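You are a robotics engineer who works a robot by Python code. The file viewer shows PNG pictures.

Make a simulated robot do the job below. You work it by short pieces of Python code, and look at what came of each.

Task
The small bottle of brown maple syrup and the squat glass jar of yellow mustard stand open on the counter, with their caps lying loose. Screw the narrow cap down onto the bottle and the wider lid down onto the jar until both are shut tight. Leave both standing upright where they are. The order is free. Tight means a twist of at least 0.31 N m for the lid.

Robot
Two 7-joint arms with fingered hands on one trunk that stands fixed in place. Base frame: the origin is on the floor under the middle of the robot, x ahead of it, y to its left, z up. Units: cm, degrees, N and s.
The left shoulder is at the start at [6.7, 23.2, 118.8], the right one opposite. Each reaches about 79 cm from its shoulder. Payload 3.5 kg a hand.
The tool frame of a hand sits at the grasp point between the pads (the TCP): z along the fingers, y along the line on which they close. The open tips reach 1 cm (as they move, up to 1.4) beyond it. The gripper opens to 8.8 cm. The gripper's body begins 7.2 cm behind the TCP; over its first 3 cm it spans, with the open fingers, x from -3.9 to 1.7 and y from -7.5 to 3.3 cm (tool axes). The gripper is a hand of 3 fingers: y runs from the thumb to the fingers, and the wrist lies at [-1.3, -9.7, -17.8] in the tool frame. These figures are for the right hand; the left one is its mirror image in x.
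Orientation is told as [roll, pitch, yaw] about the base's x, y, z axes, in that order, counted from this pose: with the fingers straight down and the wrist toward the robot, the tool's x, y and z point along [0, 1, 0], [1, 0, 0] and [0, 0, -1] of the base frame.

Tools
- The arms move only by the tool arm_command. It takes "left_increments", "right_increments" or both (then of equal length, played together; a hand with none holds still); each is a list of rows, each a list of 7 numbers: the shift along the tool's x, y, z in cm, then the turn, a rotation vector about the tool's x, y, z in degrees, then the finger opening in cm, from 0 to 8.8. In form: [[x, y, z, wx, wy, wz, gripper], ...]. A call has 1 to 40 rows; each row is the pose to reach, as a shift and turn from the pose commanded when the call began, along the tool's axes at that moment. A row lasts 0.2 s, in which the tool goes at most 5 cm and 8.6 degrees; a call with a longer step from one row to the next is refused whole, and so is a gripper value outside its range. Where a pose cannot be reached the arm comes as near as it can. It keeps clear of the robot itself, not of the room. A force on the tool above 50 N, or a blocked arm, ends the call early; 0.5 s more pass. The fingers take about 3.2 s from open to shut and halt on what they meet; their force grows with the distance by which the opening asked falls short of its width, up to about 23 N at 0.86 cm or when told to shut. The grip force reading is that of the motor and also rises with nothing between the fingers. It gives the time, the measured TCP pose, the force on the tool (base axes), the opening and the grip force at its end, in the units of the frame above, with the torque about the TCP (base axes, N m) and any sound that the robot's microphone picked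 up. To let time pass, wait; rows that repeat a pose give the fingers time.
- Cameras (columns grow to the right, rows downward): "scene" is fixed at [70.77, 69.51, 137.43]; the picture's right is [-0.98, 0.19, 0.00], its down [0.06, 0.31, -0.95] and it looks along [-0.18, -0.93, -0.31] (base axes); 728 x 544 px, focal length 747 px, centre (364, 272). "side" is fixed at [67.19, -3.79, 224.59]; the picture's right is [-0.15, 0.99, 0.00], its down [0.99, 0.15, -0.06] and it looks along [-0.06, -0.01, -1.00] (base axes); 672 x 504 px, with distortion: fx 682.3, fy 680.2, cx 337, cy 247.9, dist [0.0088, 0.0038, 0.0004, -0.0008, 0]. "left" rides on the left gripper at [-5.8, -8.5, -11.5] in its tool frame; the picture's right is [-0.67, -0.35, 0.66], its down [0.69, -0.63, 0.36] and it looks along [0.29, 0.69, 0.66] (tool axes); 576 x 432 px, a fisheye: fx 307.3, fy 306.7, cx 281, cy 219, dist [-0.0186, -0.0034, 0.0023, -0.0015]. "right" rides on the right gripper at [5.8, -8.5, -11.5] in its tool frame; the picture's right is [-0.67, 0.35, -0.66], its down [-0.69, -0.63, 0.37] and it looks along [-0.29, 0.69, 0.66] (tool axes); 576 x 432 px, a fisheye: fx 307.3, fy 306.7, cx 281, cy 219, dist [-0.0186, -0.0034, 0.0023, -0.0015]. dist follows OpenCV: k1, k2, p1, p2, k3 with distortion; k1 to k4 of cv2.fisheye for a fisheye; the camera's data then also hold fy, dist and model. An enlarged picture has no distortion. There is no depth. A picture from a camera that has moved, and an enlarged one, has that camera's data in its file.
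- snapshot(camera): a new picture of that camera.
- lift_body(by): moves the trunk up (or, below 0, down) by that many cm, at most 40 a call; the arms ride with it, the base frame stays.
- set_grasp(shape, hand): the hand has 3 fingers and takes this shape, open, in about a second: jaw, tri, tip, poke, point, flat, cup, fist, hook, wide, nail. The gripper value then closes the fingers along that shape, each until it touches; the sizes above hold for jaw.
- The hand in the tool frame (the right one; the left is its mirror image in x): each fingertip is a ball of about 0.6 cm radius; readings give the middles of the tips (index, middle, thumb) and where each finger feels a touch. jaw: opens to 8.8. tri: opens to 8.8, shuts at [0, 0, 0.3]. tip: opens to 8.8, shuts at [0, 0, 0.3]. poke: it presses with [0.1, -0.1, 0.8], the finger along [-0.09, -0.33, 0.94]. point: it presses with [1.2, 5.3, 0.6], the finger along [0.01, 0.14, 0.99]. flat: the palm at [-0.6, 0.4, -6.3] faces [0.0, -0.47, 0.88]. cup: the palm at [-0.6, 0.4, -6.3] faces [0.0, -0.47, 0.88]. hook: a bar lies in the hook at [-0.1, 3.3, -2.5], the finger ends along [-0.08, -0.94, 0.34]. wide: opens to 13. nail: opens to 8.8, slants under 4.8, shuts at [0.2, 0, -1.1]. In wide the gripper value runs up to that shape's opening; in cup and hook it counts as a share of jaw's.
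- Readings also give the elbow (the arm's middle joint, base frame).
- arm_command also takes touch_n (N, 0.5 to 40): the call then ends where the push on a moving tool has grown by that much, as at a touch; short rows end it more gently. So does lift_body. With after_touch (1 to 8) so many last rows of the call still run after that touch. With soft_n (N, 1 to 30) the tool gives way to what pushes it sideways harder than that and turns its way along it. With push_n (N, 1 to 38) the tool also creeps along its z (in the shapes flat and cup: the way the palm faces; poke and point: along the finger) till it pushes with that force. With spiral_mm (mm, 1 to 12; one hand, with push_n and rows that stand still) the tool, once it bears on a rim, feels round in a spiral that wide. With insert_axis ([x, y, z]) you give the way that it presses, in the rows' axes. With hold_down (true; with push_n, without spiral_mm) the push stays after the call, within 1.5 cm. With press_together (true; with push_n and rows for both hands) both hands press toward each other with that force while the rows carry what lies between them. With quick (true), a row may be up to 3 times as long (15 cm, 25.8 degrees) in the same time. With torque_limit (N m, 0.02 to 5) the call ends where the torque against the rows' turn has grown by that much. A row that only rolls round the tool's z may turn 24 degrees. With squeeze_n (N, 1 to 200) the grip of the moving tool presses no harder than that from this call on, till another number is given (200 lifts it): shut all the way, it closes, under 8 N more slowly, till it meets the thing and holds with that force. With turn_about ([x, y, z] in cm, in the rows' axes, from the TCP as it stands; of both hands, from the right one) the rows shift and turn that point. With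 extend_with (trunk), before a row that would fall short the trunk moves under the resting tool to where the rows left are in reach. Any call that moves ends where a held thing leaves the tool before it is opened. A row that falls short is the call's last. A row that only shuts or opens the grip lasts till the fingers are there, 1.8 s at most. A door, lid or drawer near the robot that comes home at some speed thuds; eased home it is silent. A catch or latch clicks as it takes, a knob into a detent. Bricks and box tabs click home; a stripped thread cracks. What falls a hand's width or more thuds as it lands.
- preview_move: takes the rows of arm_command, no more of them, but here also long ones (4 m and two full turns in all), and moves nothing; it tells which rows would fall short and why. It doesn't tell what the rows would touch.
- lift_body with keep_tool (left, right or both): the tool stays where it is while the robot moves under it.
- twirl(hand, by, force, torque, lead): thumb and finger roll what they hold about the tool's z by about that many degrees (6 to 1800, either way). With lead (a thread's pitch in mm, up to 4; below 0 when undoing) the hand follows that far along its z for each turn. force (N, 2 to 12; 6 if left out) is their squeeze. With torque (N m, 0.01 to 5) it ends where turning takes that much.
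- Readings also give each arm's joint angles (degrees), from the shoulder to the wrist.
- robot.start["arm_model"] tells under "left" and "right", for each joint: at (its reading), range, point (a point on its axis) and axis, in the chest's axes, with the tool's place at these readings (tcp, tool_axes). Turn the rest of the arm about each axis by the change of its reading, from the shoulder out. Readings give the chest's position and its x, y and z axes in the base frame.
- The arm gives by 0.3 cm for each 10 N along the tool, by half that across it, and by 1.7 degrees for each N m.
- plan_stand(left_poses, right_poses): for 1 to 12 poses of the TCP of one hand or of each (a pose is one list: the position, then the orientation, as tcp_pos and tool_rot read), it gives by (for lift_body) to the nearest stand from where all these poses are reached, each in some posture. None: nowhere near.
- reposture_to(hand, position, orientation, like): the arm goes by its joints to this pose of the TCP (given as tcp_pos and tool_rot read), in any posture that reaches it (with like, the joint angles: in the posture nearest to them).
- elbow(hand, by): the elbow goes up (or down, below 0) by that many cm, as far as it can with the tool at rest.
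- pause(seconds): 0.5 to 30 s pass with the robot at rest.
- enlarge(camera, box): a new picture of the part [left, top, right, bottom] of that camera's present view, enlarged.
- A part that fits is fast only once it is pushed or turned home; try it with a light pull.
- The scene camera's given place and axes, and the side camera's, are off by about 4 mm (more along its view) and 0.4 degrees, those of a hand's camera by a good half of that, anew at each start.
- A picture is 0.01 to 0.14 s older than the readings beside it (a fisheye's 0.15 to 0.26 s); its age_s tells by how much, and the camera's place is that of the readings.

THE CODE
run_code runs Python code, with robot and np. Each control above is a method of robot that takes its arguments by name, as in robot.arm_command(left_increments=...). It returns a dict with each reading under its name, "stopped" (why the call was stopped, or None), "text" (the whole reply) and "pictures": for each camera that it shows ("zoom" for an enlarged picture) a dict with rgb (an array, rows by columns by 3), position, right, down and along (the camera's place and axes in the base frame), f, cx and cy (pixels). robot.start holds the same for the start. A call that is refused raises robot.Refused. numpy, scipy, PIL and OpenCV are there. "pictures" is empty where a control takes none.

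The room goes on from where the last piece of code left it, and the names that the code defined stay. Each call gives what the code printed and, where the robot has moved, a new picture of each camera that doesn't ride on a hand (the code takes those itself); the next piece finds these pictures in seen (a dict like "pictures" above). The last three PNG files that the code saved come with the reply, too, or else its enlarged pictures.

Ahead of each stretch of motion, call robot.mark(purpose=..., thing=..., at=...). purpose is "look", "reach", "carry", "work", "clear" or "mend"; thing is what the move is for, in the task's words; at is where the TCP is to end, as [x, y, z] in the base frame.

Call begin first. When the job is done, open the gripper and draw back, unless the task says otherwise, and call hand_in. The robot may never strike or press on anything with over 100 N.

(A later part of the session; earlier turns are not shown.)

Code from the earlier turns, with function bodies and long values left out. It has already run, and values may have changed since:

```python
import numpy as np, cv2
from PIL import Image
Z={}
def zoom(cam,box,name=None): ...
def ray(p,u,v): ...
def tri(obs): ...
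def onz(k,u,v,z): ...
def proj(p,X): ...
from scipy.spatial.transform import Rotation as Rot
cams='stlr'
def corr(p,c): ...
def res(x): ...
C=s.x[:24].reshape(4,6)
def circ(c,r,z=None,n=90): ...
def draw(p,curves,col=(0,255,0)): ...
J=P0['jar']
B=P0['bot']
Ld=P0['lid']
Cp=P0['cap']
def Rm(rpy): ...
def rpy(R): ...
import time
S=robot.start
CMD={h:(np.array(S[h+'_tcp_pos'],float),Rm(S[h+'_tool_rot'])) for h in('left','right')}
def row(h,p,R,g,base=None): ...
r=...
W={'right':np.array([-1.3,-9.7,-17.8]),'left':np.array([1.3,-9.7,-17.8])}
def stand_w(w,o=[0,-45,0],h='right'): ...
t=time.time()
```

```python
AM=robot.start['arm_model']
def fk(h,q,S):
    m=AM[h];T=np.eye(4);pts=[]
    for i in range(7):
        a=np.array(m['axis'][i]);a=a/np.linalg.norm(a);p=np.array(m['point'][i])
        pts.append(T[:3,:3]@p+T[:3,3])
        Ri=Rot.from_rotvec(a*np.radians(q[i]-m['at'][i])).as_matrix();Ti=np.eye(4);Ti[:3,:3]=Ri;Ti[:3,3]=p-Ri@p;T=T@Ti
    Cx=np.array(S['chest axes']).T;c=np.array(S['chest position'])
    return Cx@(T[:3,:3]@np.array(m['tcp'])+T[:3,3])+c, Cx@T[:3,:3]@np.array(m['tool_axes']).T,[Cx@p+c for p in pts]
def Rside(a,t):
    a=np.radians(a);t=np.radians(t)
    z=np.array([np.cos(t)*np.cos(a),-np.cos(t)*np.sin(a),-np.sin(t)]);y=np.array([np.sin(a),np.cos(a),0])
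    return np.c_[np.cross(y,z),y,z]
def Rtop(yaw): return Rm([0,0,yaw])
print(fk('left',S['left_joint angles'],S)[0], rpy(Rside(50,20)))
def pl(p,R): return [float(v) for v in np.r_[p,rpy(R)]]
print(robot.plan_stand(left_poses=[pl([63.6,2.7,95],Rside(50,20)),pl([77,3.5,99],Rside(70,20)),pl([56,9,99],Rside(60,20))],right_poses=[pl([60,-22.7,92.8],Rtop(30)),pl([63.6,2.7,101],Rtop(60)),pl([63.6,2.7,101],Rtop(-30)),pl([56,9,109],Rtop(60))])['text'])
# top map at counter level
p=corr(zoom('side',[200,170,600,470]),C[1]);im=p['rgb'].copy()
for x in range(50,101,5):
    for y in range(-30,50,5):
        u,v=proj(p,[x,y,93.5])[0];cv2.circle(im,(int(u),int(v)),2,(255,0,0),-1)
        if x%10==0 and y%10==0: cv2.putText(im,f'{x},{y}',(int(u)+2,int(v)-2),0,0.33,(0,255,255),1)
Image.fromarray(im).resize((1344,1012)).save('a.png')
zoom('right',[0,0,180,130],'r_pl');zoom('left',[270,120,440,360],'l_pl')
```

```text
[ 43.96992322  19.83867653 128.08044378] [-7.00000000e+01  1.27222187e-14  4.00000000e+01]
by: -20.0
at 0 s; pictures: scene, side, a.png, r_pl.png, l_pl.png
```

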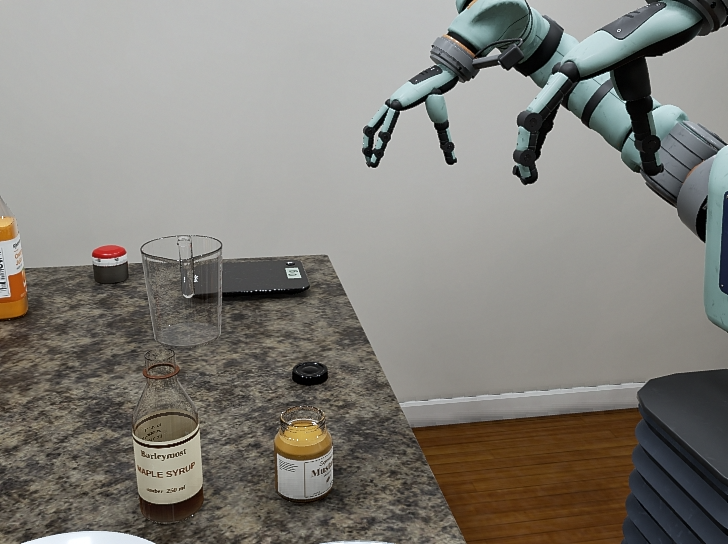

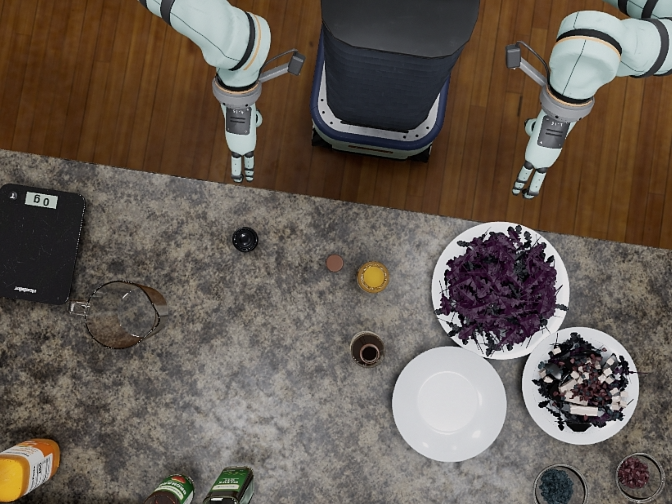

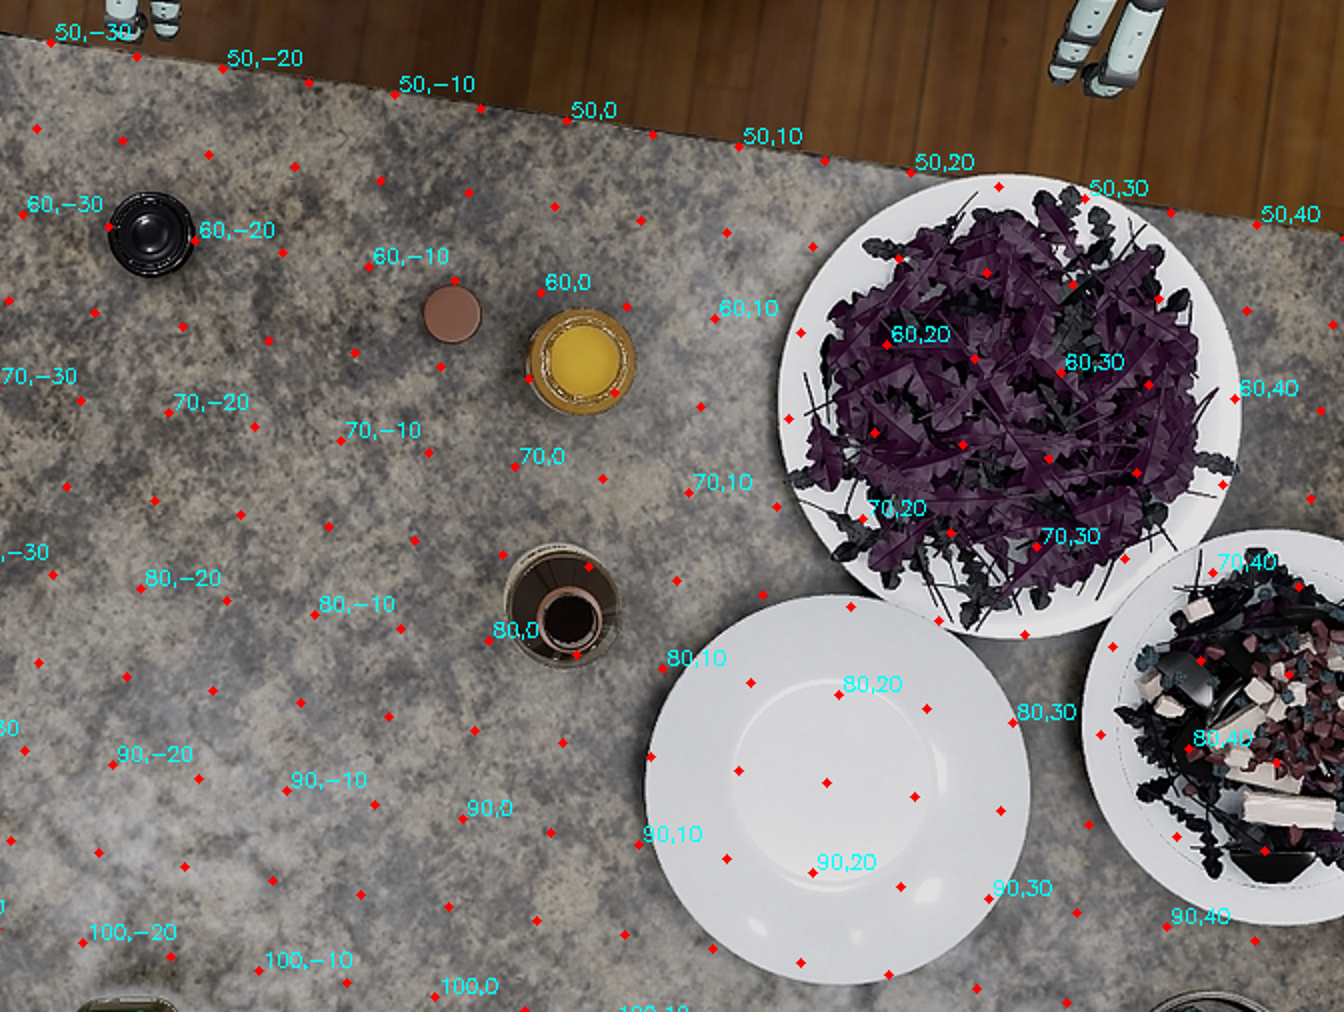

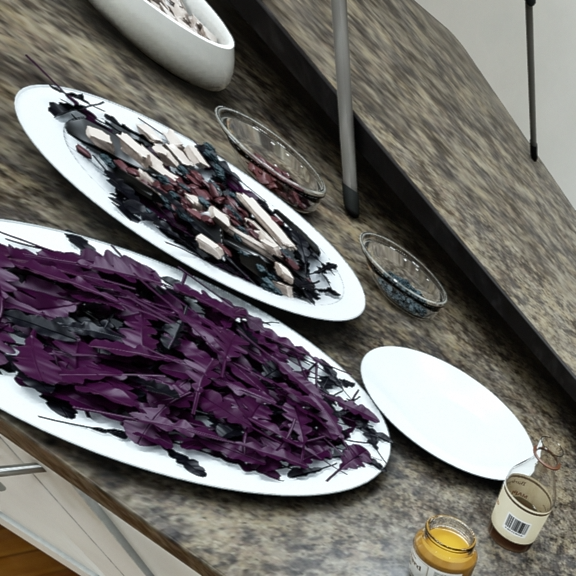

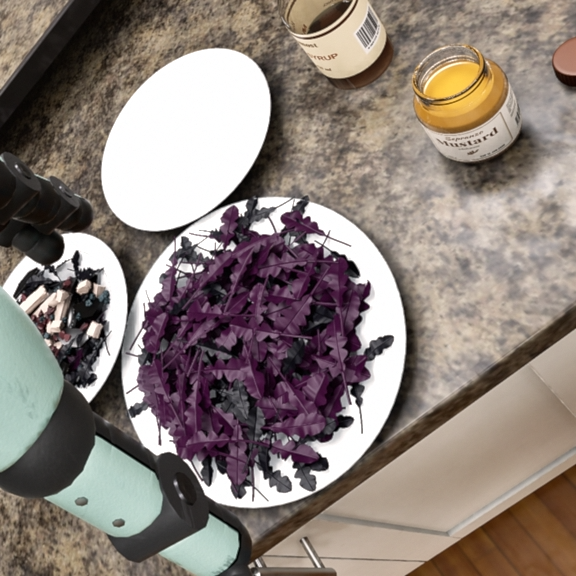

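```python
def fkJ(h,q,S):
    m=AM[h];R=np.eye(3);t=np.zeros(3);pts=[];axs=[]
    for i in range(7):
        a=np.array(m['axis'][i]);a=a/np.linalg.norm(a);p=np.array(m['point'][i])
        pts.append(R@p+t);axs.append(R@a)
        th=np.radians(q[i]-m['at'][i]);K=np.array([[0,-a[2],a[1]],[a[2],0,-a[0]],[-a[1],a[0],0]])
        Ri=np.eye(3)+np.sin(th)*K+(1-np.cos(th))*K@K
        t=t+R@(p-Ri@p);R=R@Ri
    Cx=np.array(S['chest axes']).T;c=np.array(S['chest position'])
    P=Cx@(R@np.array(m['tcp'])+t)+c;Rt=Cx@R@np.array(m['tool_axes']).T
    pts=np.array(pts)@Cx.T+c;axs=np.array(axs)@Cx.T
    return P,Rt,pts,np.vstack([np.cross(axs,P-pts).T,axs.T*20])
def ik(h,p,R,q,S,it=60,k=0.3):
    q=np.array(q,float);rg=np.array(AM[h]['range']);mid=rg.mean(1);half=(rg[:,1]-rg[:,0])/2
    for i in range(it):
        P,Rt,pts,Jm=fkJ(h,q,S);e=np.r_[p-P,20*Rot.from_matrix(R@Rt.T).as_rotvec()]
        Jp=Jm.T@np.linalg.inv(Jm@Jm.T+1.0*np.eye(6));n=np.linalg.svd(Jm)[2][-1]
        u=(q-mid)/half;g=-k*u**7*(i<it-8)
        dq=np.degrees(Jp@e+n*(n@g));dq*=min(1,8/max(abs(dq).max(),1e-9));q=np.clip(q+dq,rg[:,0]+2,rg[:,1]-2)
    P,Rt,pts,Jm=fkJ(h,q,S)
    return q,np.linalg.norm(np.r_[p-P,20*Rot.from_matrix(R@Rt.T).as_rotvec()]),pts
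np.set_printoptions(suppress=True,linewidth=160)
def fake(sx,sz,pitch):
    Cx=Rot.from_euler('y',pitch,degrees=True).as_matrix()
    return {'chest axes':Cx.T,'chest position':np.array([sx,0,sz])-Cx@np.array([5.3,0,3])}
for nm,SS in (('0',S),('-10',fake(10.5,107.5,17))):
    print(nm)
    for p in ([60,-22.7,92.8],[63.6,2.7,101],[56,9,109]):
        q0=ik('right',np.array(p),Rtop(10),S['right_joint angles'],SS)[0]
        for seq in ((10,-20,-40,-60,-80),(40,60,80,100)):
            q=q0
            for yaw in seq:
                q,e,pts=ik('right',np.array(p),Rtop(yaw),q,SS);print(p,yaw,q.round(),round(e,1),pts[3].round())
    q=S['left_joint angles']
    for p,R in (([52,12,108],Rm([-35,0,20])),([63.6,2.7,95],Rside(50,20)),([77,3.5,99],Rside(65,20)),([56,9,99],Rside(65,20))):
        q,e,pts=ik('left',np.array(p),R,q,SS);print('L',p,q.round(),round(e,1),pts[3].round(),pts[5].round())
```

```text
0
[60, -22.7, 92.8] 10 [  99.   63. -109.   93. -123.   40. -130.] 0.0 [ 31. -41. 124.]
[60, -22.7, 92.8] -20 [ 103.   56. -112.   94. -136.   63. -101.] 0.0 [ 33. -38. 125.]
[60, -22.7, 92.8] -40 [ 106.   49. -115.   89. -133.   76.  -90.] 0.0 [ 34. -35. 125.]
[60, -22.7, 92.8] -60 [ 106.   43. -115.   80. -128.   88.  -83.] 0.0 [ 35. -31. 125.]
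[60, -22.7, 92.8] -80 [ 105.   36. -115.   68. -123.  101.  -79.] 0.0 [ 36. -29. 123.]
[60, -22.7, 92.8] 40 [  84.   64.  -87.   83.  -90.   42. -170.] 10.0 [ 30. -43. 119.]
[60, -22.7, 92.8] 60 [  74.   55.  -65.   64.  -88.   66. -170.] 25.9 [ 31. -41. 114.]
[60, -22.7, 92.8] 80 [  82.   35.  -64.   16.  -86.   94. -170.] 45.2 [ 36. -31. 113.]
[60, -22.7, 92.8] 100 [  78.   35.  -63.   14.  -83.  109. -170.] 54.1 [ 35. -31. 112.]
[63.6, 2.7, 101] 10 [ 113.   25. -105.   64. -108.   57. -134.] 0.0 [ 36. -21. 126.]
[63.6, 2.7, 101] -20 [ 115.   15. -108.   53. -115.   78. -115.] 0.0 [ 35. -16. 126.]
[63.6, 2.7, 101] -40 [ 113.    4. -109.   34. -117.   94. -114.] 0.0 [ 34. -11. 123.]
[63.6, 2.7, 101] -60 [ 111.   -6. -111.   16. -119.  108. -113.] 1.5 [ 32.  -7. 120.]
[63.6, 2.7, 101] -80 [ 112.   -6. -113.   16. -118.  118. -102.] 4.0 [ 32.  -7. 120.]
[63.6, 2.7, 101] 40 [ 106.   29.  -95.   61.  -91.   49. -170.] 3.1 [ 37. -24. 124.]
[63.6, 2.7, 101] 60 [  98.   23.  -77.   43.  -88.   64. -170.] 18.6 [ 37. -22. 119.]
[63.6, 2.7, 101] 80 [  98.   12.  -67.   13.  -83.   81. -170.] 35.0 [ 36. -17. 118.]
[63.6, 2.7, 101] 100 [  94.   15.  -63.   15.  -79.   91. -170.] 43.3 [ 37. -19. 117.]
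[56, 9, 109] 10 [ 126.   24. -102.   75. -108.   68. -127.] 0.0 [ 33. -19. 133.]
[56, 9, 109] -20 [ 128.   13. -104.   63. -112.   89. -112.] 0.0 [ 32. -13. 132.]
[56, 9, 109] -40 [ 128.    4. -107.   47. -112.  105. -110.] 0.0 [ 31.  -9. 130.]
[56, 9, 109] -60 [ 123.  -12. -112.   14. -120.  126. -122.] 0.4 [ 29.  -3. 124.]
[56, 9, 109] -80 [ 124.  -12. -117.   14. -116.  136. -111.] 2.9 [ 29.  -3. 124.]
[56, 9, 109] 40 [ 120.   30.  -97.   75.  -94.   54. -161.] 0.0 [ 35. -22. 131.]
[56, 9, 109] 60 [ 110.   29.  -83.   68.  -90.   61. -170.] 9.0 [ 36. -24. 126.]
[56, 9, 109] 80 [ 105.   20.  -70.   47.  -88.   78. -170.] 23.5 [ 37. -20. 123.]
[56, 9, 109] 100 [ 106.    7.  -66.   13.  -84.   98. -170.] 39.5 [ 35. -13. 122.]
L [52, 12, 108] [ 71.  65. -47. 123.  78. -87. 132.] 0.0 [ 28.  45. 116.] [ 39.  19. 122.]
L [63.6, 2.7, 95] [ 34.   3. -17.  92.   0. -52. 116.] 0.0 [21. 23. 91.] [ 45.  10. 100.]
L [77, 3.5, 99] [ 69.  19. -37.  44.  54. -19.  82.] 0.0 [ 34.  26. 105.] [ 61.  15. 104.]
L [56, 9, 99] [ 25.  22. -14. 114.  37. -57. 101.] 0.0 [18. 33. 90.] [ 40.  20. 104.]
-10
[60, -22.7, 92.8] 10 [ 121.   77. -104.  105. -117.   55. -142.] 0.0 [ 30. -44. 118.]
[60, -22.7, 92.8] -20 [ 124.   70. -107.  106. -132.   78. -113.] 0.0 [ 32. -41. 119.]
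[60, -22.7, 92.8] -40 [ 128.   63. -111.  101. -132.   90. -100.] 0.0 [ 34. -38. 120.]
[60, -22.7, 92.8] -60 [ 129.   56. -113.   94. -128.  102.  -91.] 0.0 [ 35. -35. 120.]
[60, -22.7, 92.8] -80 [ 129.   49. -115.   83. -123.  112.  -84.] 0.0 [ 37. -32. 120.]
[60, -22.7, 92.8] 40 [ 107.   78.  -88.   96.  -90.   53. -170.] 8.9 [ 30. -46. 114.]
[60, -22.7, 92.8] 60 [  93.   71.  -65.   81.  -87.   72. -170.] 22.1 [ 32. -45. 109.]
[60, -22.7, 92.8] 80 [  94.   58.  -62.   57.  -89.   94. -170.] 35.7 [ 36. -40. 107.]
[60, -22.7, 92.8] 100 [ 100.   40.  -73.   14.  -90.  121. -170.] 53.8 [ 40. -30. 107.]
[63.6, 2.7, 101] 10 [ 133.   35. -100.   73. -108.   70. -139.] 0.0 [ 37. -23. 121.]
[63.6, 2.7, 101] -20 [ 136.   25. -104.   64. -115.   90. -121.] 0.0 [ 37. -18. 121.]
[63.6, 2.7, 101] -40 [ 136.   16. -108.   50. -116.  104. -117.] 0.0 [ 36. -14. 120.]
[63.6, 2.7, 101] -60 [ 132.   -1. -114.   16. -121.  125. -128.] 0.0 [ 35.  -7. 114.]
[63.6, 2.7, 101] -80 [ 133.   -1. -119.   16. -119.  135. -118.] 2.5 [ 35.  -6. 115.]
[63.6, 2.7, 101] 40 [ 126.   39.  -93.   70.  -92.   60. -170.] 2.6 [ 38. -26. 119.]
[63.6, 2.7, 101] 60 [ 118.   36.  -78.   59.  -89.   71. -170.] 15.1 [ 40. -26. 115.]
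[63.6, 2.7, 101] 80 [ 118.   19.  -71.   19.  -86.   93. -170.] 32.8 [ 40. -17. 113.]
[63.6, 2.7, 101] 100 [ 115.   18.  -66.   13.  -83.  104. -170.] 42.4 [ 40. -17. 111.]
[56, 9, 109] 10 [ 142.   31.  -93.   75. -109.   85. -139.] 0.0 [ 35. -20. 126.]
[56, 9, 109] -20 [ 146.   20.  -98.   63. -115.  105. -124.] 0.0 [ 33. -14. 126.]
[56, 9, 109] -40 [ 148.   10. -106.   47. -114.  118. -122.] 0.0 [ 32. -10. 124.]
[56, 9, 109] -60 [ 144.   -8. -118.   11. -122.  144. -141.] 0.2 [ 31.  -3. 118.]
[56, 9, 109] -80 [ 143.  -10. -131.    7. -121.  160. -140.] 2.6 [ 31.  -2. 117.]
[56, 9, 109] 40 [ 137.   36.  -88.   76.  -95.   71. -168.] 0.0 [ 36. -24. 124.]
[56, 9, 109] 60 [ 129.   35.  -78.   69.  -90.   75. -170.] 9.4 [ 38. -24. 121.]
[56, 9, 109] 80 [ 125.   28.  -69.   51.  -89.   88. -170.] 21.9 [ 39. -21. 118.]
[56, 9, 109] 100 [ 127.   13.  -68.   14.  -86.  109. -170.] 38.4 [ 37. -13. 117.]
L [52, 12, 108] [109.  79. -60. 125.  99. -86. 135.] 0.0 [ 29.  46. 116.] [ 39.  19. 122.]
L [63.6, 2.7, 95] [ 49.   4. -13. 110.  13. -79. 118.] 0.0 [27. 22. 81.] [ 45.  10. 100.]
L [77, 3.5, 99] [ 73.  18. -10.  70.  43. -53.  92.] 0.0 [37. 25. 92.] [ 61.  15. 104.]
L [56, 9, 99] [ 44.  15.  -1. 129.  50. -91. 109.] 0.0 [26. 29. 80.] [ 40.  20. 104.]
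at 0 s; pictures: none, as the robot has not moved
```

```python
SS=fake(10.5,107.5,17)
for p in ([60,-22.7,102],[60,-22.7,92.8],[63.6,2.7,101],[62,-4.8,92.8],[56,9,109]):
    q0=ik('right',np.array(p),Rtop(60),[120,50,-90,80,100,-60,0],SS)[0]
    for seq in ((60,30,0,-20,-40,-55),(80,95,110)):
        q=q0
        for yaw in seq:
            q,e,pts=ik('right',np.array(p),Rtop(yaw),q,SS);print(p,yaw,q.round(),round(e,1),pts[3].round())
```

```text
[60, -22.7, 102] 60 [  84.   62.  -30.   81.  129. -106.   10.] 0.0 [ 34. -43. 106.]
[60, -22.7, 102] 30 [ 86.  69. -38.  94. 112. -95.  42.] 0.0 [ 32. -45. 108.]
[60, -22.7, 102] 0 [ 99.  73. -57. 101. 103. -98.  82.] 0.0 [ 32. -44. 112.]
[60, -22.7, 102] -20 [ 113.   71.  -76.  101.  105. -103.  108.] 0.0 [ 32. -42. 116.]
[60, -22.7, 102] -40 [ 127.   66.  -94.   97.  113. -109.  130.] 0.0 [ 33. -39. 120.]
[60, -22.7, 102] -55 [ 135.   60. -106.   91.  122. -112.  144.] 0.0 [ 33. -36. 123.]
[60, -22.7, 102] 80 [  87.   56.  -28.   69.  142. -120.   -4.] 0.0 [ 36. -40. 106.]
[60, -22.7, 102] 95 [  93.   54.  -34.   59.  154. -131.  -14.] 0.0 [ 37. -38. 107.]
[60, -22.7, 102] 110 [  99.   50.  -41.   48.  162. -145.  -21.] 2.9 [ 38. -36. 109.]
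[60, -22.7, 92.8] 60 [ 74.  63. -34.  86. 121. -90.   1.] 0.0 [ 32. -44. 102.]
[60, -22.7, 92.8] 30 [ 75.  69. -40.  99. 100. -81.  38.] 0.0 [ 30. -46. 104.]
[60, -22.7, 92.8] 0 [ 84.  70. -53. 106.  89. -91.  83.] 0.0 [ 31. -45. 106.]
[60, -22.7, 92.8] -20 [  96.   69.  -69.  105.   91. -100.  111.] 0.0 [ 33. -43. 110.]
[60, -22.7, 92.8] -40 [ 113.   65.  -91.  101.  101. -105.  136.] 0.0 [ 35. -40. 115.]
[60, -22.7, 92.8] -55 [ 124.   59. -106.   96.  111. -105.  149.] 0.0 [ 35. -36. 119.]
[60, -22.7, 92.8] 80 [  75.   54.  -26.   74.  132. -110.  -13.] 0.0 [ 34. -41. 100.]
[60, -22.7, 92.8] 95 [  80.   51.  -28.   65.  142. -123.  -22.] 0.0 [ 36. -39. 101.]
[60, -22.7, 92.8] 110 [  86.   49.  -37.   55.  154. -133.  -32.] 0.0 [ 37. -37. 103.]
[63.6, 2.7, 101] 60 [102.  28. -42.  61. 107. -94.  19.] 0.0 [ 41. -25. 107.]
[63.6, 2.7, 101] 30 [106.  32. -53.  72.  95. -93.  59.] 0.0 [ 41. -26. 109.]
[63.6, 2.7, 101] 0 [ 115.   30.  -68.   71.   96. -102.   97.] 0.0 [ 40. -23. 113.]
[63.6, 2.7, 101] -20 [ 123.   26.  -80.   64.  106. -108.  118.] 0.0 [ 39. -20. 116.]
[63.6, 2.7, 101] -40 [ 129.   17.  -91.   50.  119. -116.  135.] 0.0 [ 38. -15. 117.]
[63.6, 2.7, 101] -55 [ 129.    7.  -91.   31.  126. -128.  145.] 0.0 [ 37. -10. 116.]
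[63.6, 2.7, 101] 80 [ 103.   20.  -29.   46.  113. -108.   -3.] 0.0 [ 41. -21. 107.]
[63.6, 2.7, 101] 95 [ 111.   12.  -14.   23.  109. -120.  -22.] 0.0 [ 40. -16. 110.]
[63.6, 2.7, 101] 110 [ 118.   10.   -0.    7.  100. -125.  -40.] 1.6 [ 39. -15. 114.]
[62, -4.8, 92.8] 60 [ 92.  45. -52.  80. 109. -80.  14.] 0.0 [ 39. -34. 104.]
[62, -4.8, 92.8] 30 [ 96.  47. -61.  90.  91. -81.  58.] 0.0 [ 39. -35. 106.]
[62, -4.8, 92.8] 0 [104.  44. -72.  91.  88. -95. 101.] 0.0 [ 40. -32. 109.]
[62, -4.8, 92.8] -20 [ 114.   40.  -84.   86.   97. -102.  125.] 0.0 [ 40. -28. 113.]
[62, -4.8, 92.8] -40 [ 125.   33. -101.   78.  112. -103.  143.] 0.0 [ 39. -23. 117.]
[62, -4.8, 92.8] -55 [ 130.   26. -110.   69.  126. -105.  152.] 0.0 [ 39. -19. 118.]
[62, -4.8, 92.8] 80 [ 88.  35. -38.  68. 118. -98.  -6.] 0.0 [ 40. -30. 101.]
[62, -4.8, 92.8] 95 [  89.   28.  -28.   56.  123. -115.  -17.] 0.0 [ 40. -27. 101.]
[62, -4.8, 92.8] 110 [  95.   23.  -26.   42.  130. -128.  -28.] 0.0 [ 41. -23. 103.]
[56, 9, 109] 60 [ 113.   26.  -45.   69.  113. -101.   38.] 0.0 [ 40. -22. 113.]
[56, 9, 109] 30 [ 120.   29.  -58.   76.  106. -102.   75.] 0.0 [ 40. -22. 116.]
[56, 9, 109] 0 [ 131.   26.  -73.   72.  113. -110.  109.] 0.0 [ 38. -19. 121.]
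[56, 9, 109] -20 [ 138.   20.  -84.   63.  124. -117.  128.] 0.0 [ 36. -15. 123.]
[56, 9, 109] -40 [ 143.   11.  -94.   47.  139. -127.  144.] 0.0 [ 33. -10. 123.]
[56, 9, 109] -55 [ 142.    0.  -96.   26.  150. -143.  157.] 0.0 [ 32.  -6. 120.]
[56, 9, 109] 80 [ 111.   20.  -34.   59.  120. -110.   17.] 0.0 [ 40. -19. 111.]
[56, 9, 109] 95 [ 113.   14.  -26.   47.  125. -121.    4.] 0.0 [ 40. -16. 111.]
[56, 9, 109] 110 [ 120.    8.  -14.   26.  126. -134.  -11.] 0.0 [ 38. -13. 114.]
at 0 s; pictures: none, as the robot has not moved
```

```python
LOG=[]
def show(r,hs=('left','right')):
    global S
    S=r;LOG.append(r)
    print('t',r['time_s'],'stopped:',r['stopped'])
    for h in hs:
        print(' ',h,r[h+'_tcp_pos'],r[h+'_tool_rot'],'F',r[h+'_ft_force'],'T',r[h+'_ft_torque'],'w',r[h+'_gripper_width'],'g',r[h+'_grip_force'],'q',r[h+'_joint angles'],'tips',r[h+'_fingertips'])
    for k in r:
        if k not in robot.start: print('  ',k,':',r[k])
robot.mark(purpose='reach',thing='wider lid',at=[59.9,-22.7,92.8])
r=robot.lift_body(by=-10);show(r);print(r['text'])
for p,yaw in (([59,-22.7,102],40),([59.9,-22.7,100],30)):
    q1,e,pts=ik('right',np.array(p),Rtop(yaw),[90,65,-45,90,115,-95,40],S);print(q1.round(),e)
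    q0=np.array(S['right_joint angles'])
    for s in np.linspace(0,1,9):
        P,Rt,pts,_=fkJ('right',q0+(q1-q0)*s,S);print(P.round(),pts[5].round(),pts[3].round())
```

```text
t 1.8 stopped: None
  left [44.08, 20.08, 118.02] [-0.1, -0.1, -0.1] F [0.0, -0.5, -0.8] T [0.01, -0.01, 0.01] w 8.75 g 0.0 q [136.9, 84.1, -69.1, 114.8, 141.8, -119.4, 103.6] tips [[-0.55, 4.87, 0.22], [0.97, 4.94, 0.3], [0.04, -5.08, 0.05]]
  right [47.08, -20.03, 111.47] [0.0, 0.1, -0.1] F [0.4, -1.1, 0.6] T [0.01, 0.01, -0.04] w 8.78 g 0.0 q [125.5, 84.8, -68.3, 120.4, -121.6, 109.0, -149.5] tips [[0.52, 4.93, 0.21], [-0.88, 5.05, 0.31], [-0.01, -4.97, 0.08]]
time_s: 1.8
left_tcp_pos: [44.08, 20.08, 118.02]
left_tool_rot: [-0.1, -0.1, -0.1]
left_ft_force: [0.0, -0.5, -0.8]
left_ft_torque: [0.01, -0.01, 0.01]
left_gripper_width: 8.75
left_grip_force: 0.0
left_shape: jaw
left_fingertips: [[-0.55, 4.87, 0.22], [0.97, 4.94, 0.3], [0.04, -5.08, 0.05]]
left_joint angles: [136.9, 84.1, -69.1, 114.8, 141.8, -119.4, 103.6]
left_elbow: [23.9, 45.05, 123.38]
right_tcp_pos: [47.08, -20.03, 111.47]
right_tool_rot: [0.0, 0.1, -0.1]
right_ft_force: [0.4, -1.1, 0.6]
right_ft_torque: [0.01, 0.01, -0.04]
right_gripper_width: 8.78
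right_grip_force: 0.0
right_shape: jaw
right_fingertips: [[0.52, 4.93, 0.21], [-0.88, 5.05, 0.31], [-0.01, -4.97, 0.08]]
right_joint angles: [125.5, 84.8, -68.3, 120.4, -121.6, 109.0, -149.5]
right_elbow: [25.35, -45.96, 120.58]
trunk travel left (down, up): [-14.3, 31.1]
chest position: [4.89, 0.02, 105.84]
chest axes: [[0.9668, 0.0, -0.2557], [0.0, 1.0, 0.0], [0.2557, 0.0, 0.9668]]
[ 83.  70. -37.  94. 118. -93.  31.] 5.982487902462462e-14
[ 47. -20. 112.] [ 37. -21. 130.] [ 25. -46. 121.]
[ 44. -11. 113.] [ 39. -22. 129.] [ 27. -46. 120.]
[ 42.  -4. 120.] [ 41. -22. 129.] [ 28. -46. 118.]
[ 45.  -3. 130.] [ 43. -23. 128.] [ 29. -46. 117.]
[ 54.  -8. 136.] [ 45. -24. 127.] [ 30. -45. 115.]
[ 63. -15. 133.] [ 47. -25. 125.] [ 30. -45. 114.]
[ 68. -21. 122.] [ 49. -27. 124.] [ 31. -45. 112.]
[ 66. -23. 110.] [ 51. -28. 122.] [ 31. -45. 110.]
[ 59. -23. 102.] [ 52. -30. 120.] [ 32. -45. 108.]
[ 83.  71. -42.  97. 110. -89.  41.] 1.7128371426238806e-14
[ 47. -20. 112.] [ 37. -21. 130.] [ 25. -46. 121.]
[ 44. -11. 112.] [ 39. -22. 129.] [ 27. -46. 120.]
[ 43.  -4. 119.] [ 41. -22. 128.] [ 28. -46. 118.]
[ 46.  -3. 128.] [ 43. -23. 127.] [ 29. -46. 117.]
[ 54.  -7. 133.] [ 45. -24. 126.] [ 30. -46. 115.]
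[ 63. -14. 131.] [ 47. -25. 124.] [ 30. -46. 114.]
[ 68. -20. 121.] [ 49. -26. 122.] [ 31. -46. 112.]
[ 67. -22. 109.] [ 51. -27. 120.] [ 31. -46. 110.]
[ 60. -23. 100.] [ 52. -29. 118.] [ 31. -46. 108.]
at 2 s; pictures: scene, side
```

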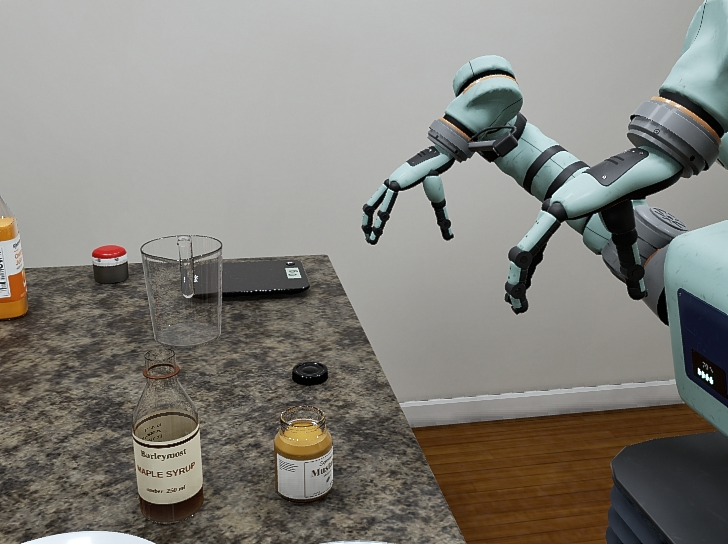

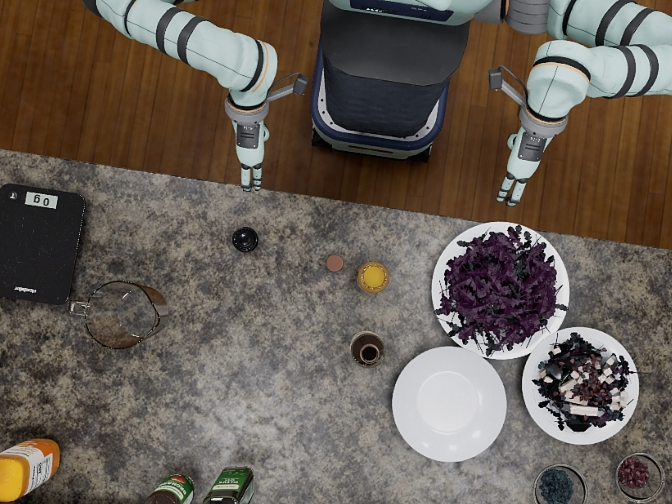

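```python
def meas(h,r=None):
    r=r or S;return np.array(r[h+'_tcp_pos'],float),Rm(r[h+'_tool_rot'])
CMD={h:meas(h) for h in('left','right')}
def prev(h,wps):
    r=robot.preview_move(**{h+'_increments':[row(h,p,R,8) for p,R in wps]});print(r['text'])
for y0,y1 in((25,-40),(32,-48),(40,-55)):
    prev('right',[([59.9,-22.7,99],Rtop(10)),([59.9,-22.7,92.8],Rtop(10)),([61,-15,103],Rtop(15)),([63.6,2.7,103],Rtop(y0)),([63.6,2.7,101],Rtop(y0)),([63.6,2.7,101],Rtop(y1)),([63.6,2.7,100.5],Rtop(y0)),([63.6,2.7,100],Rtop(y1))])
prev('left',[([58,9.5,99],Rside(50,20)),([63.6,2.7,95],Rside(50,20)),([58,9.5,99],Rside(50,20)),([70,12,104],Rside(70,20)),([77,3.5,99],Rside(70,20)),([56,9,99],Rside(60,20))])
Lp=robot.snapshot(camera='left')['pictures']['left']; Rp=robot.snapshot(camera='right')['pictures']['right']
Image.fromarray(np.hstack([Lp['rgb'],Rp['rgb']])).save('hands.png')
zoom('scene',[350,120,520,250],'s_hand')
```

```text
every row is in reach
right fingertips at the last pose, as now bent (base frame): [[67.7, -0.1, 99.9], [66.8, -1.2, 99.8], [59.7, 5.9, 100.0]]
every row is in reach
right fingertips at the last pose, as now bent (base frame): [[67.2, -0.6, 99.9], [66.3, -1.6, 99.8], [60.2, 6.4, 100.0]]
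right hand would fall short: row 4, 5, 6, 8 (row 4: joint 7 at its end (1 is at the shoulder); short by 3.0 cm and 4.0 degrees; another posture of the arm reaches the last pose; with extend_with the robot looks for a place from which the rows are in reach)
right fingertips at the last pose, as now bent (base frame): [[66.8, -1.0, 99.9], [65.7, -1.9, 99.8], [60.7, 6.8, 100.0]]
every row is in reach
left fingertips at the last pose, as now bent (base frame): [[60.5, 11.1, 99.3], [60.4, 11.4, 97.9], [51.8, 6.3, 98.8]]
at 2 s; pictures: scene, side, hands.png, s_hand.png
```

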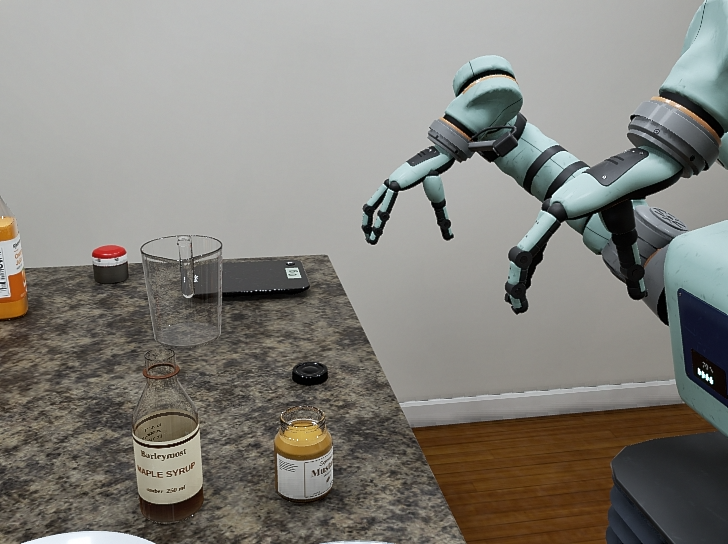

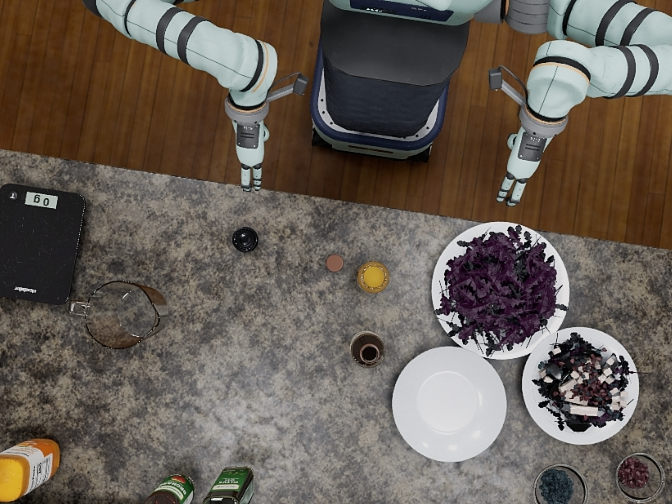

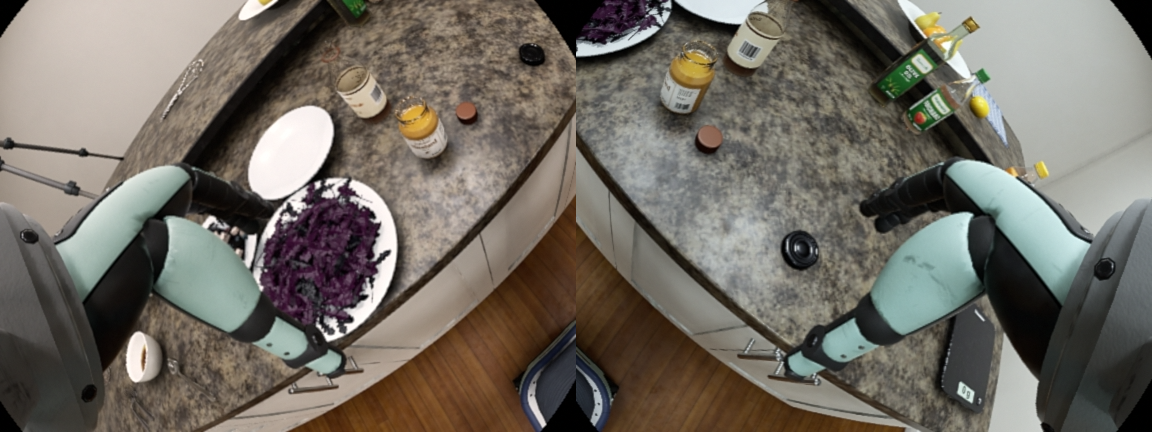

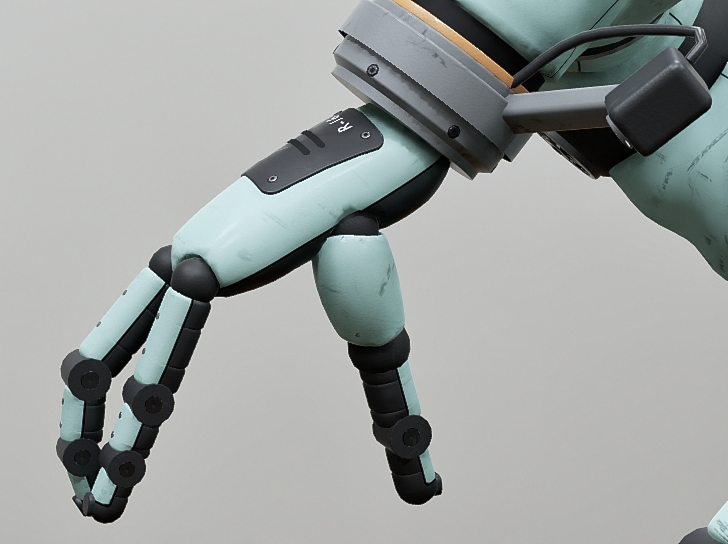

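```python
from scipy.spatial.transform import Slerp
from scipy.ndimage import gaussian_filter1d
GR={'left':8.8,'right':8.8}
def dense(h,wps,v,w,blend):
    ps=[CMD[h][0]]+[np.array(a[0],float) for a in wps];Rs=[CMD[h][1]]+[a[1] for a in wps];gs=[GR[h]]+[a[2] for a in wps]
    c=[0]
    for i in range(len(wps)):
        c.append(c[-1]+max(np.linalg.norm(ps[i+1]-ps[i])/v,np.degrees(Rot.from_matrix(Rs[i].T@Rs[i+1]).magnitude())/w,0.05))
    c=np.array(c);u=np.linspace(0,c[-1],400)
    rv=(Rot.from_matrix(Rs[0]).inv()*Slerp(c,Rot.from_matrix(Rs))(u)).as_rotvec()
    D=np.c_[np.array([np.interp(u,c,np.array(ps)[:,k]) for k in range(3)]).T,rv]
    if blend and len(wps)>1:
        E=np.vstack([2*D[0]-D[:0:-1],D,2*D[-1]-D[-2::-1]]);D=gaussian_filter1d(E,min(90,blend/c[-1]*400),axis=0)[399:799]
    return c[-1],np.c_[D,np.interp(u,c,gs)],Rs[0]
def plan(left=None,right=None,v=3.6,w=7.5,blend=0.45,nmin=3):
    ds={h:dense(h,a,v,w,blend) for h,a in(('left',left),('right',right)) if a}
    n=max(nmin,int(np.ceil(max(d[0] for d in ds.values())*1.3)))
    tt=np.linspace(0,1,1001);vel=np.minimum(1,np.minimum(tt,1-tt)/0.22);ss=np.cumsum(vel);ss/=ss[-1]
    s=np.interp(np.arange(1,n+1)/n,tt,ss);out={}
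    for h,(c,D,Rb) in ds.items():
        X=np.array([np.interp(s,np.linspace(0,1,400),D[:,k]) for k in range(7)]).T
        out[h]=[(x[:3],Rb@Rot.from_rotvec(x[3:6]).as_matrix(),float(np.clip(x[6],0,8.8))) for x in X]
    return out
def rows_of(pl_): return {h+'_increments':[row(h,*a) for a in ps] for h,ps in pl_.items()}
def run(pl_,check=True,quiet=False,**kw):
    rs=rows_of(pl_)
    if check:
        t=robot.preview_move(**rs)['text']
        if not t.startswith('every row'): raise RuntimeError(t)
    r=robot.arm_command(**rs,**kw)
    global S
    if quiet: S=r;LOG.append(r)
    else: show(r)
    for h,ps in pl_.items():
        if r['stopped'] or 'push_n' in kw or 'soft_n' in kw: CMD[h]=meas(h,r)
        else: CMD[h]=ps[-1][:2]
        GR[h]=ps[-1][2]
    return r
def snaps():
    global Lp,Rp
    Lp=robot.snapshot(camera='left')['pictures']['left']; Rp=robot.snapshot(camera='right')['pictures']['right']
    Image.fromarray(np.hstack([Lp['rgb'],Rp['rgb']])).save('hands.png')
RJ=Rside(48,20)
gj=np.array([J[0],J[1],95.0])
robot.mark(purpose='reach',thing='wider lid (right hand) and mustard jar (left hand)',at=[59.9,-22.7,92.8])
run(plan(left=[(gj-RJ[:,2]*7.5,RJ,8.8)],right=[([Ld[0],Ld[1],96.5],Rtop(10),6.6)]))
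print(CMD['left'][0],CMD['right'][0])
snaps()
```

```text
t 5.7 stopped: None
  left [58.89, 7.68, 97.48] [-70.2, 0.0, 42.1] F [-0.3, 0.1, 0.0] T [-0.02, 0.02, 0.01] w 8.77 g 0.1 q [62.5, 49.6, -43.4, 127.6, 33.9, -93.5, 172.0] tips [[-0.55, 4.87, 0.22], [0.97, 4.94, 0.3], [0.04, -5.08, 0.05]]
  right [60.05, -22.66, 96.5] [-0.1, -0.2, 9.9] F [-0.2, -0.2, -0.4] T [0.0, -0.01, 0.0] w 6.45 g 0.0 q [100.6, 77.8, -72.7, 105.7, -124.5, 75.5, -154.4] tips [[0.52, 3.91, 0.29], [-0.94, 3.88, 0.25], [0.03, -3.99, 0.21]]
   left joints allow a turn about the tool's z of : [100.0, -50.0]
   right joints allow a turn about the tool's z of : [170.0, -10.0]
[58.92336839  7.94235749 97.56515107] [ 59.93435408 -22.74393928  96.5       ]
at 6 s; pictures: scene, side, hands.png
```

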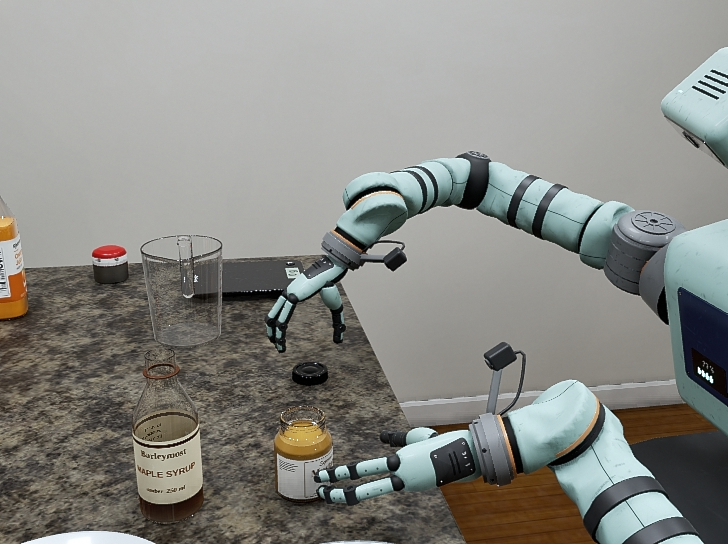

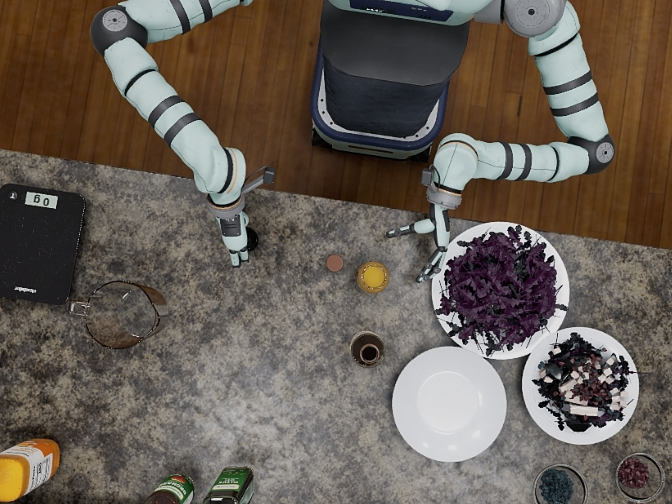

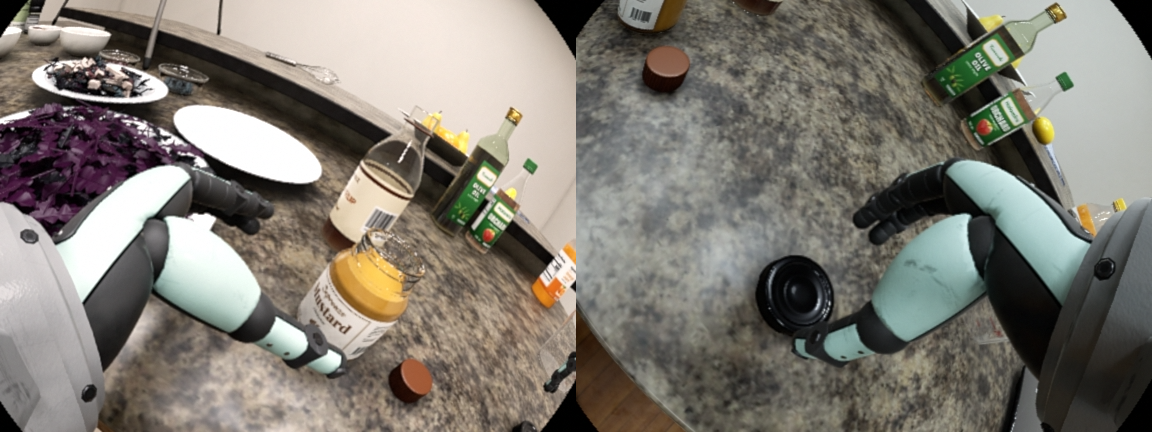

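```python
def corrc(p,c):
    # correction in the camera's own axes
    A=np.c_[p['right'],p['down'],p['along']];return corr(p,np.r_[A@c[:3],A@c[3:]])
CC=np.zeros((4,6))
for i,k in enumerate(('s_jar','t_jar','l_cap','r_cap')):
    p=Z[k];A=np.c_[p['right'],p['down'],p['along']];CC[i]=np.r_[A.T@C[i,:3],A.T@C[i,3:]]
def cz(k): return corrc(Z[k],CC[cams.index(k[0])])
zoom('right',[165,240,275,350],'r_lid2');zoom('left',[340,205,440,305],'l_jar2');zoom('left',[380,350,440,410],'l_cap2');zoom('right',[55,35,125,105],'r_cap2');zoom('left',[390,90,450,150],'l_neck2')
def sv(n,*ims): 
    h=max(i.shape[0] for i in ims);Image.fromarray(np.hstack([np.pad(i,((0,h-i.shape[0]),(0,0),(0,0))) for i in ims])).save(n+'.png')
sv('a',draw(cz('r_lid2'),[circ(Ld,2.42),[Ld]]),draw(cz('l_jar2'),[circ(J,2.2),[J]]))
sv('b',draw(cz('r_cap2'),[circ(Cp,1.62),[Cp]]),draw(cz('l_cap2'),[circ(Cp,1.62),[Cp]]))
sv('c',draw(cz('l_neck2'),[circ(B,1.43),[B]]))
```

```text
at 6 s; pictures: a.png, b.png, c.png
```

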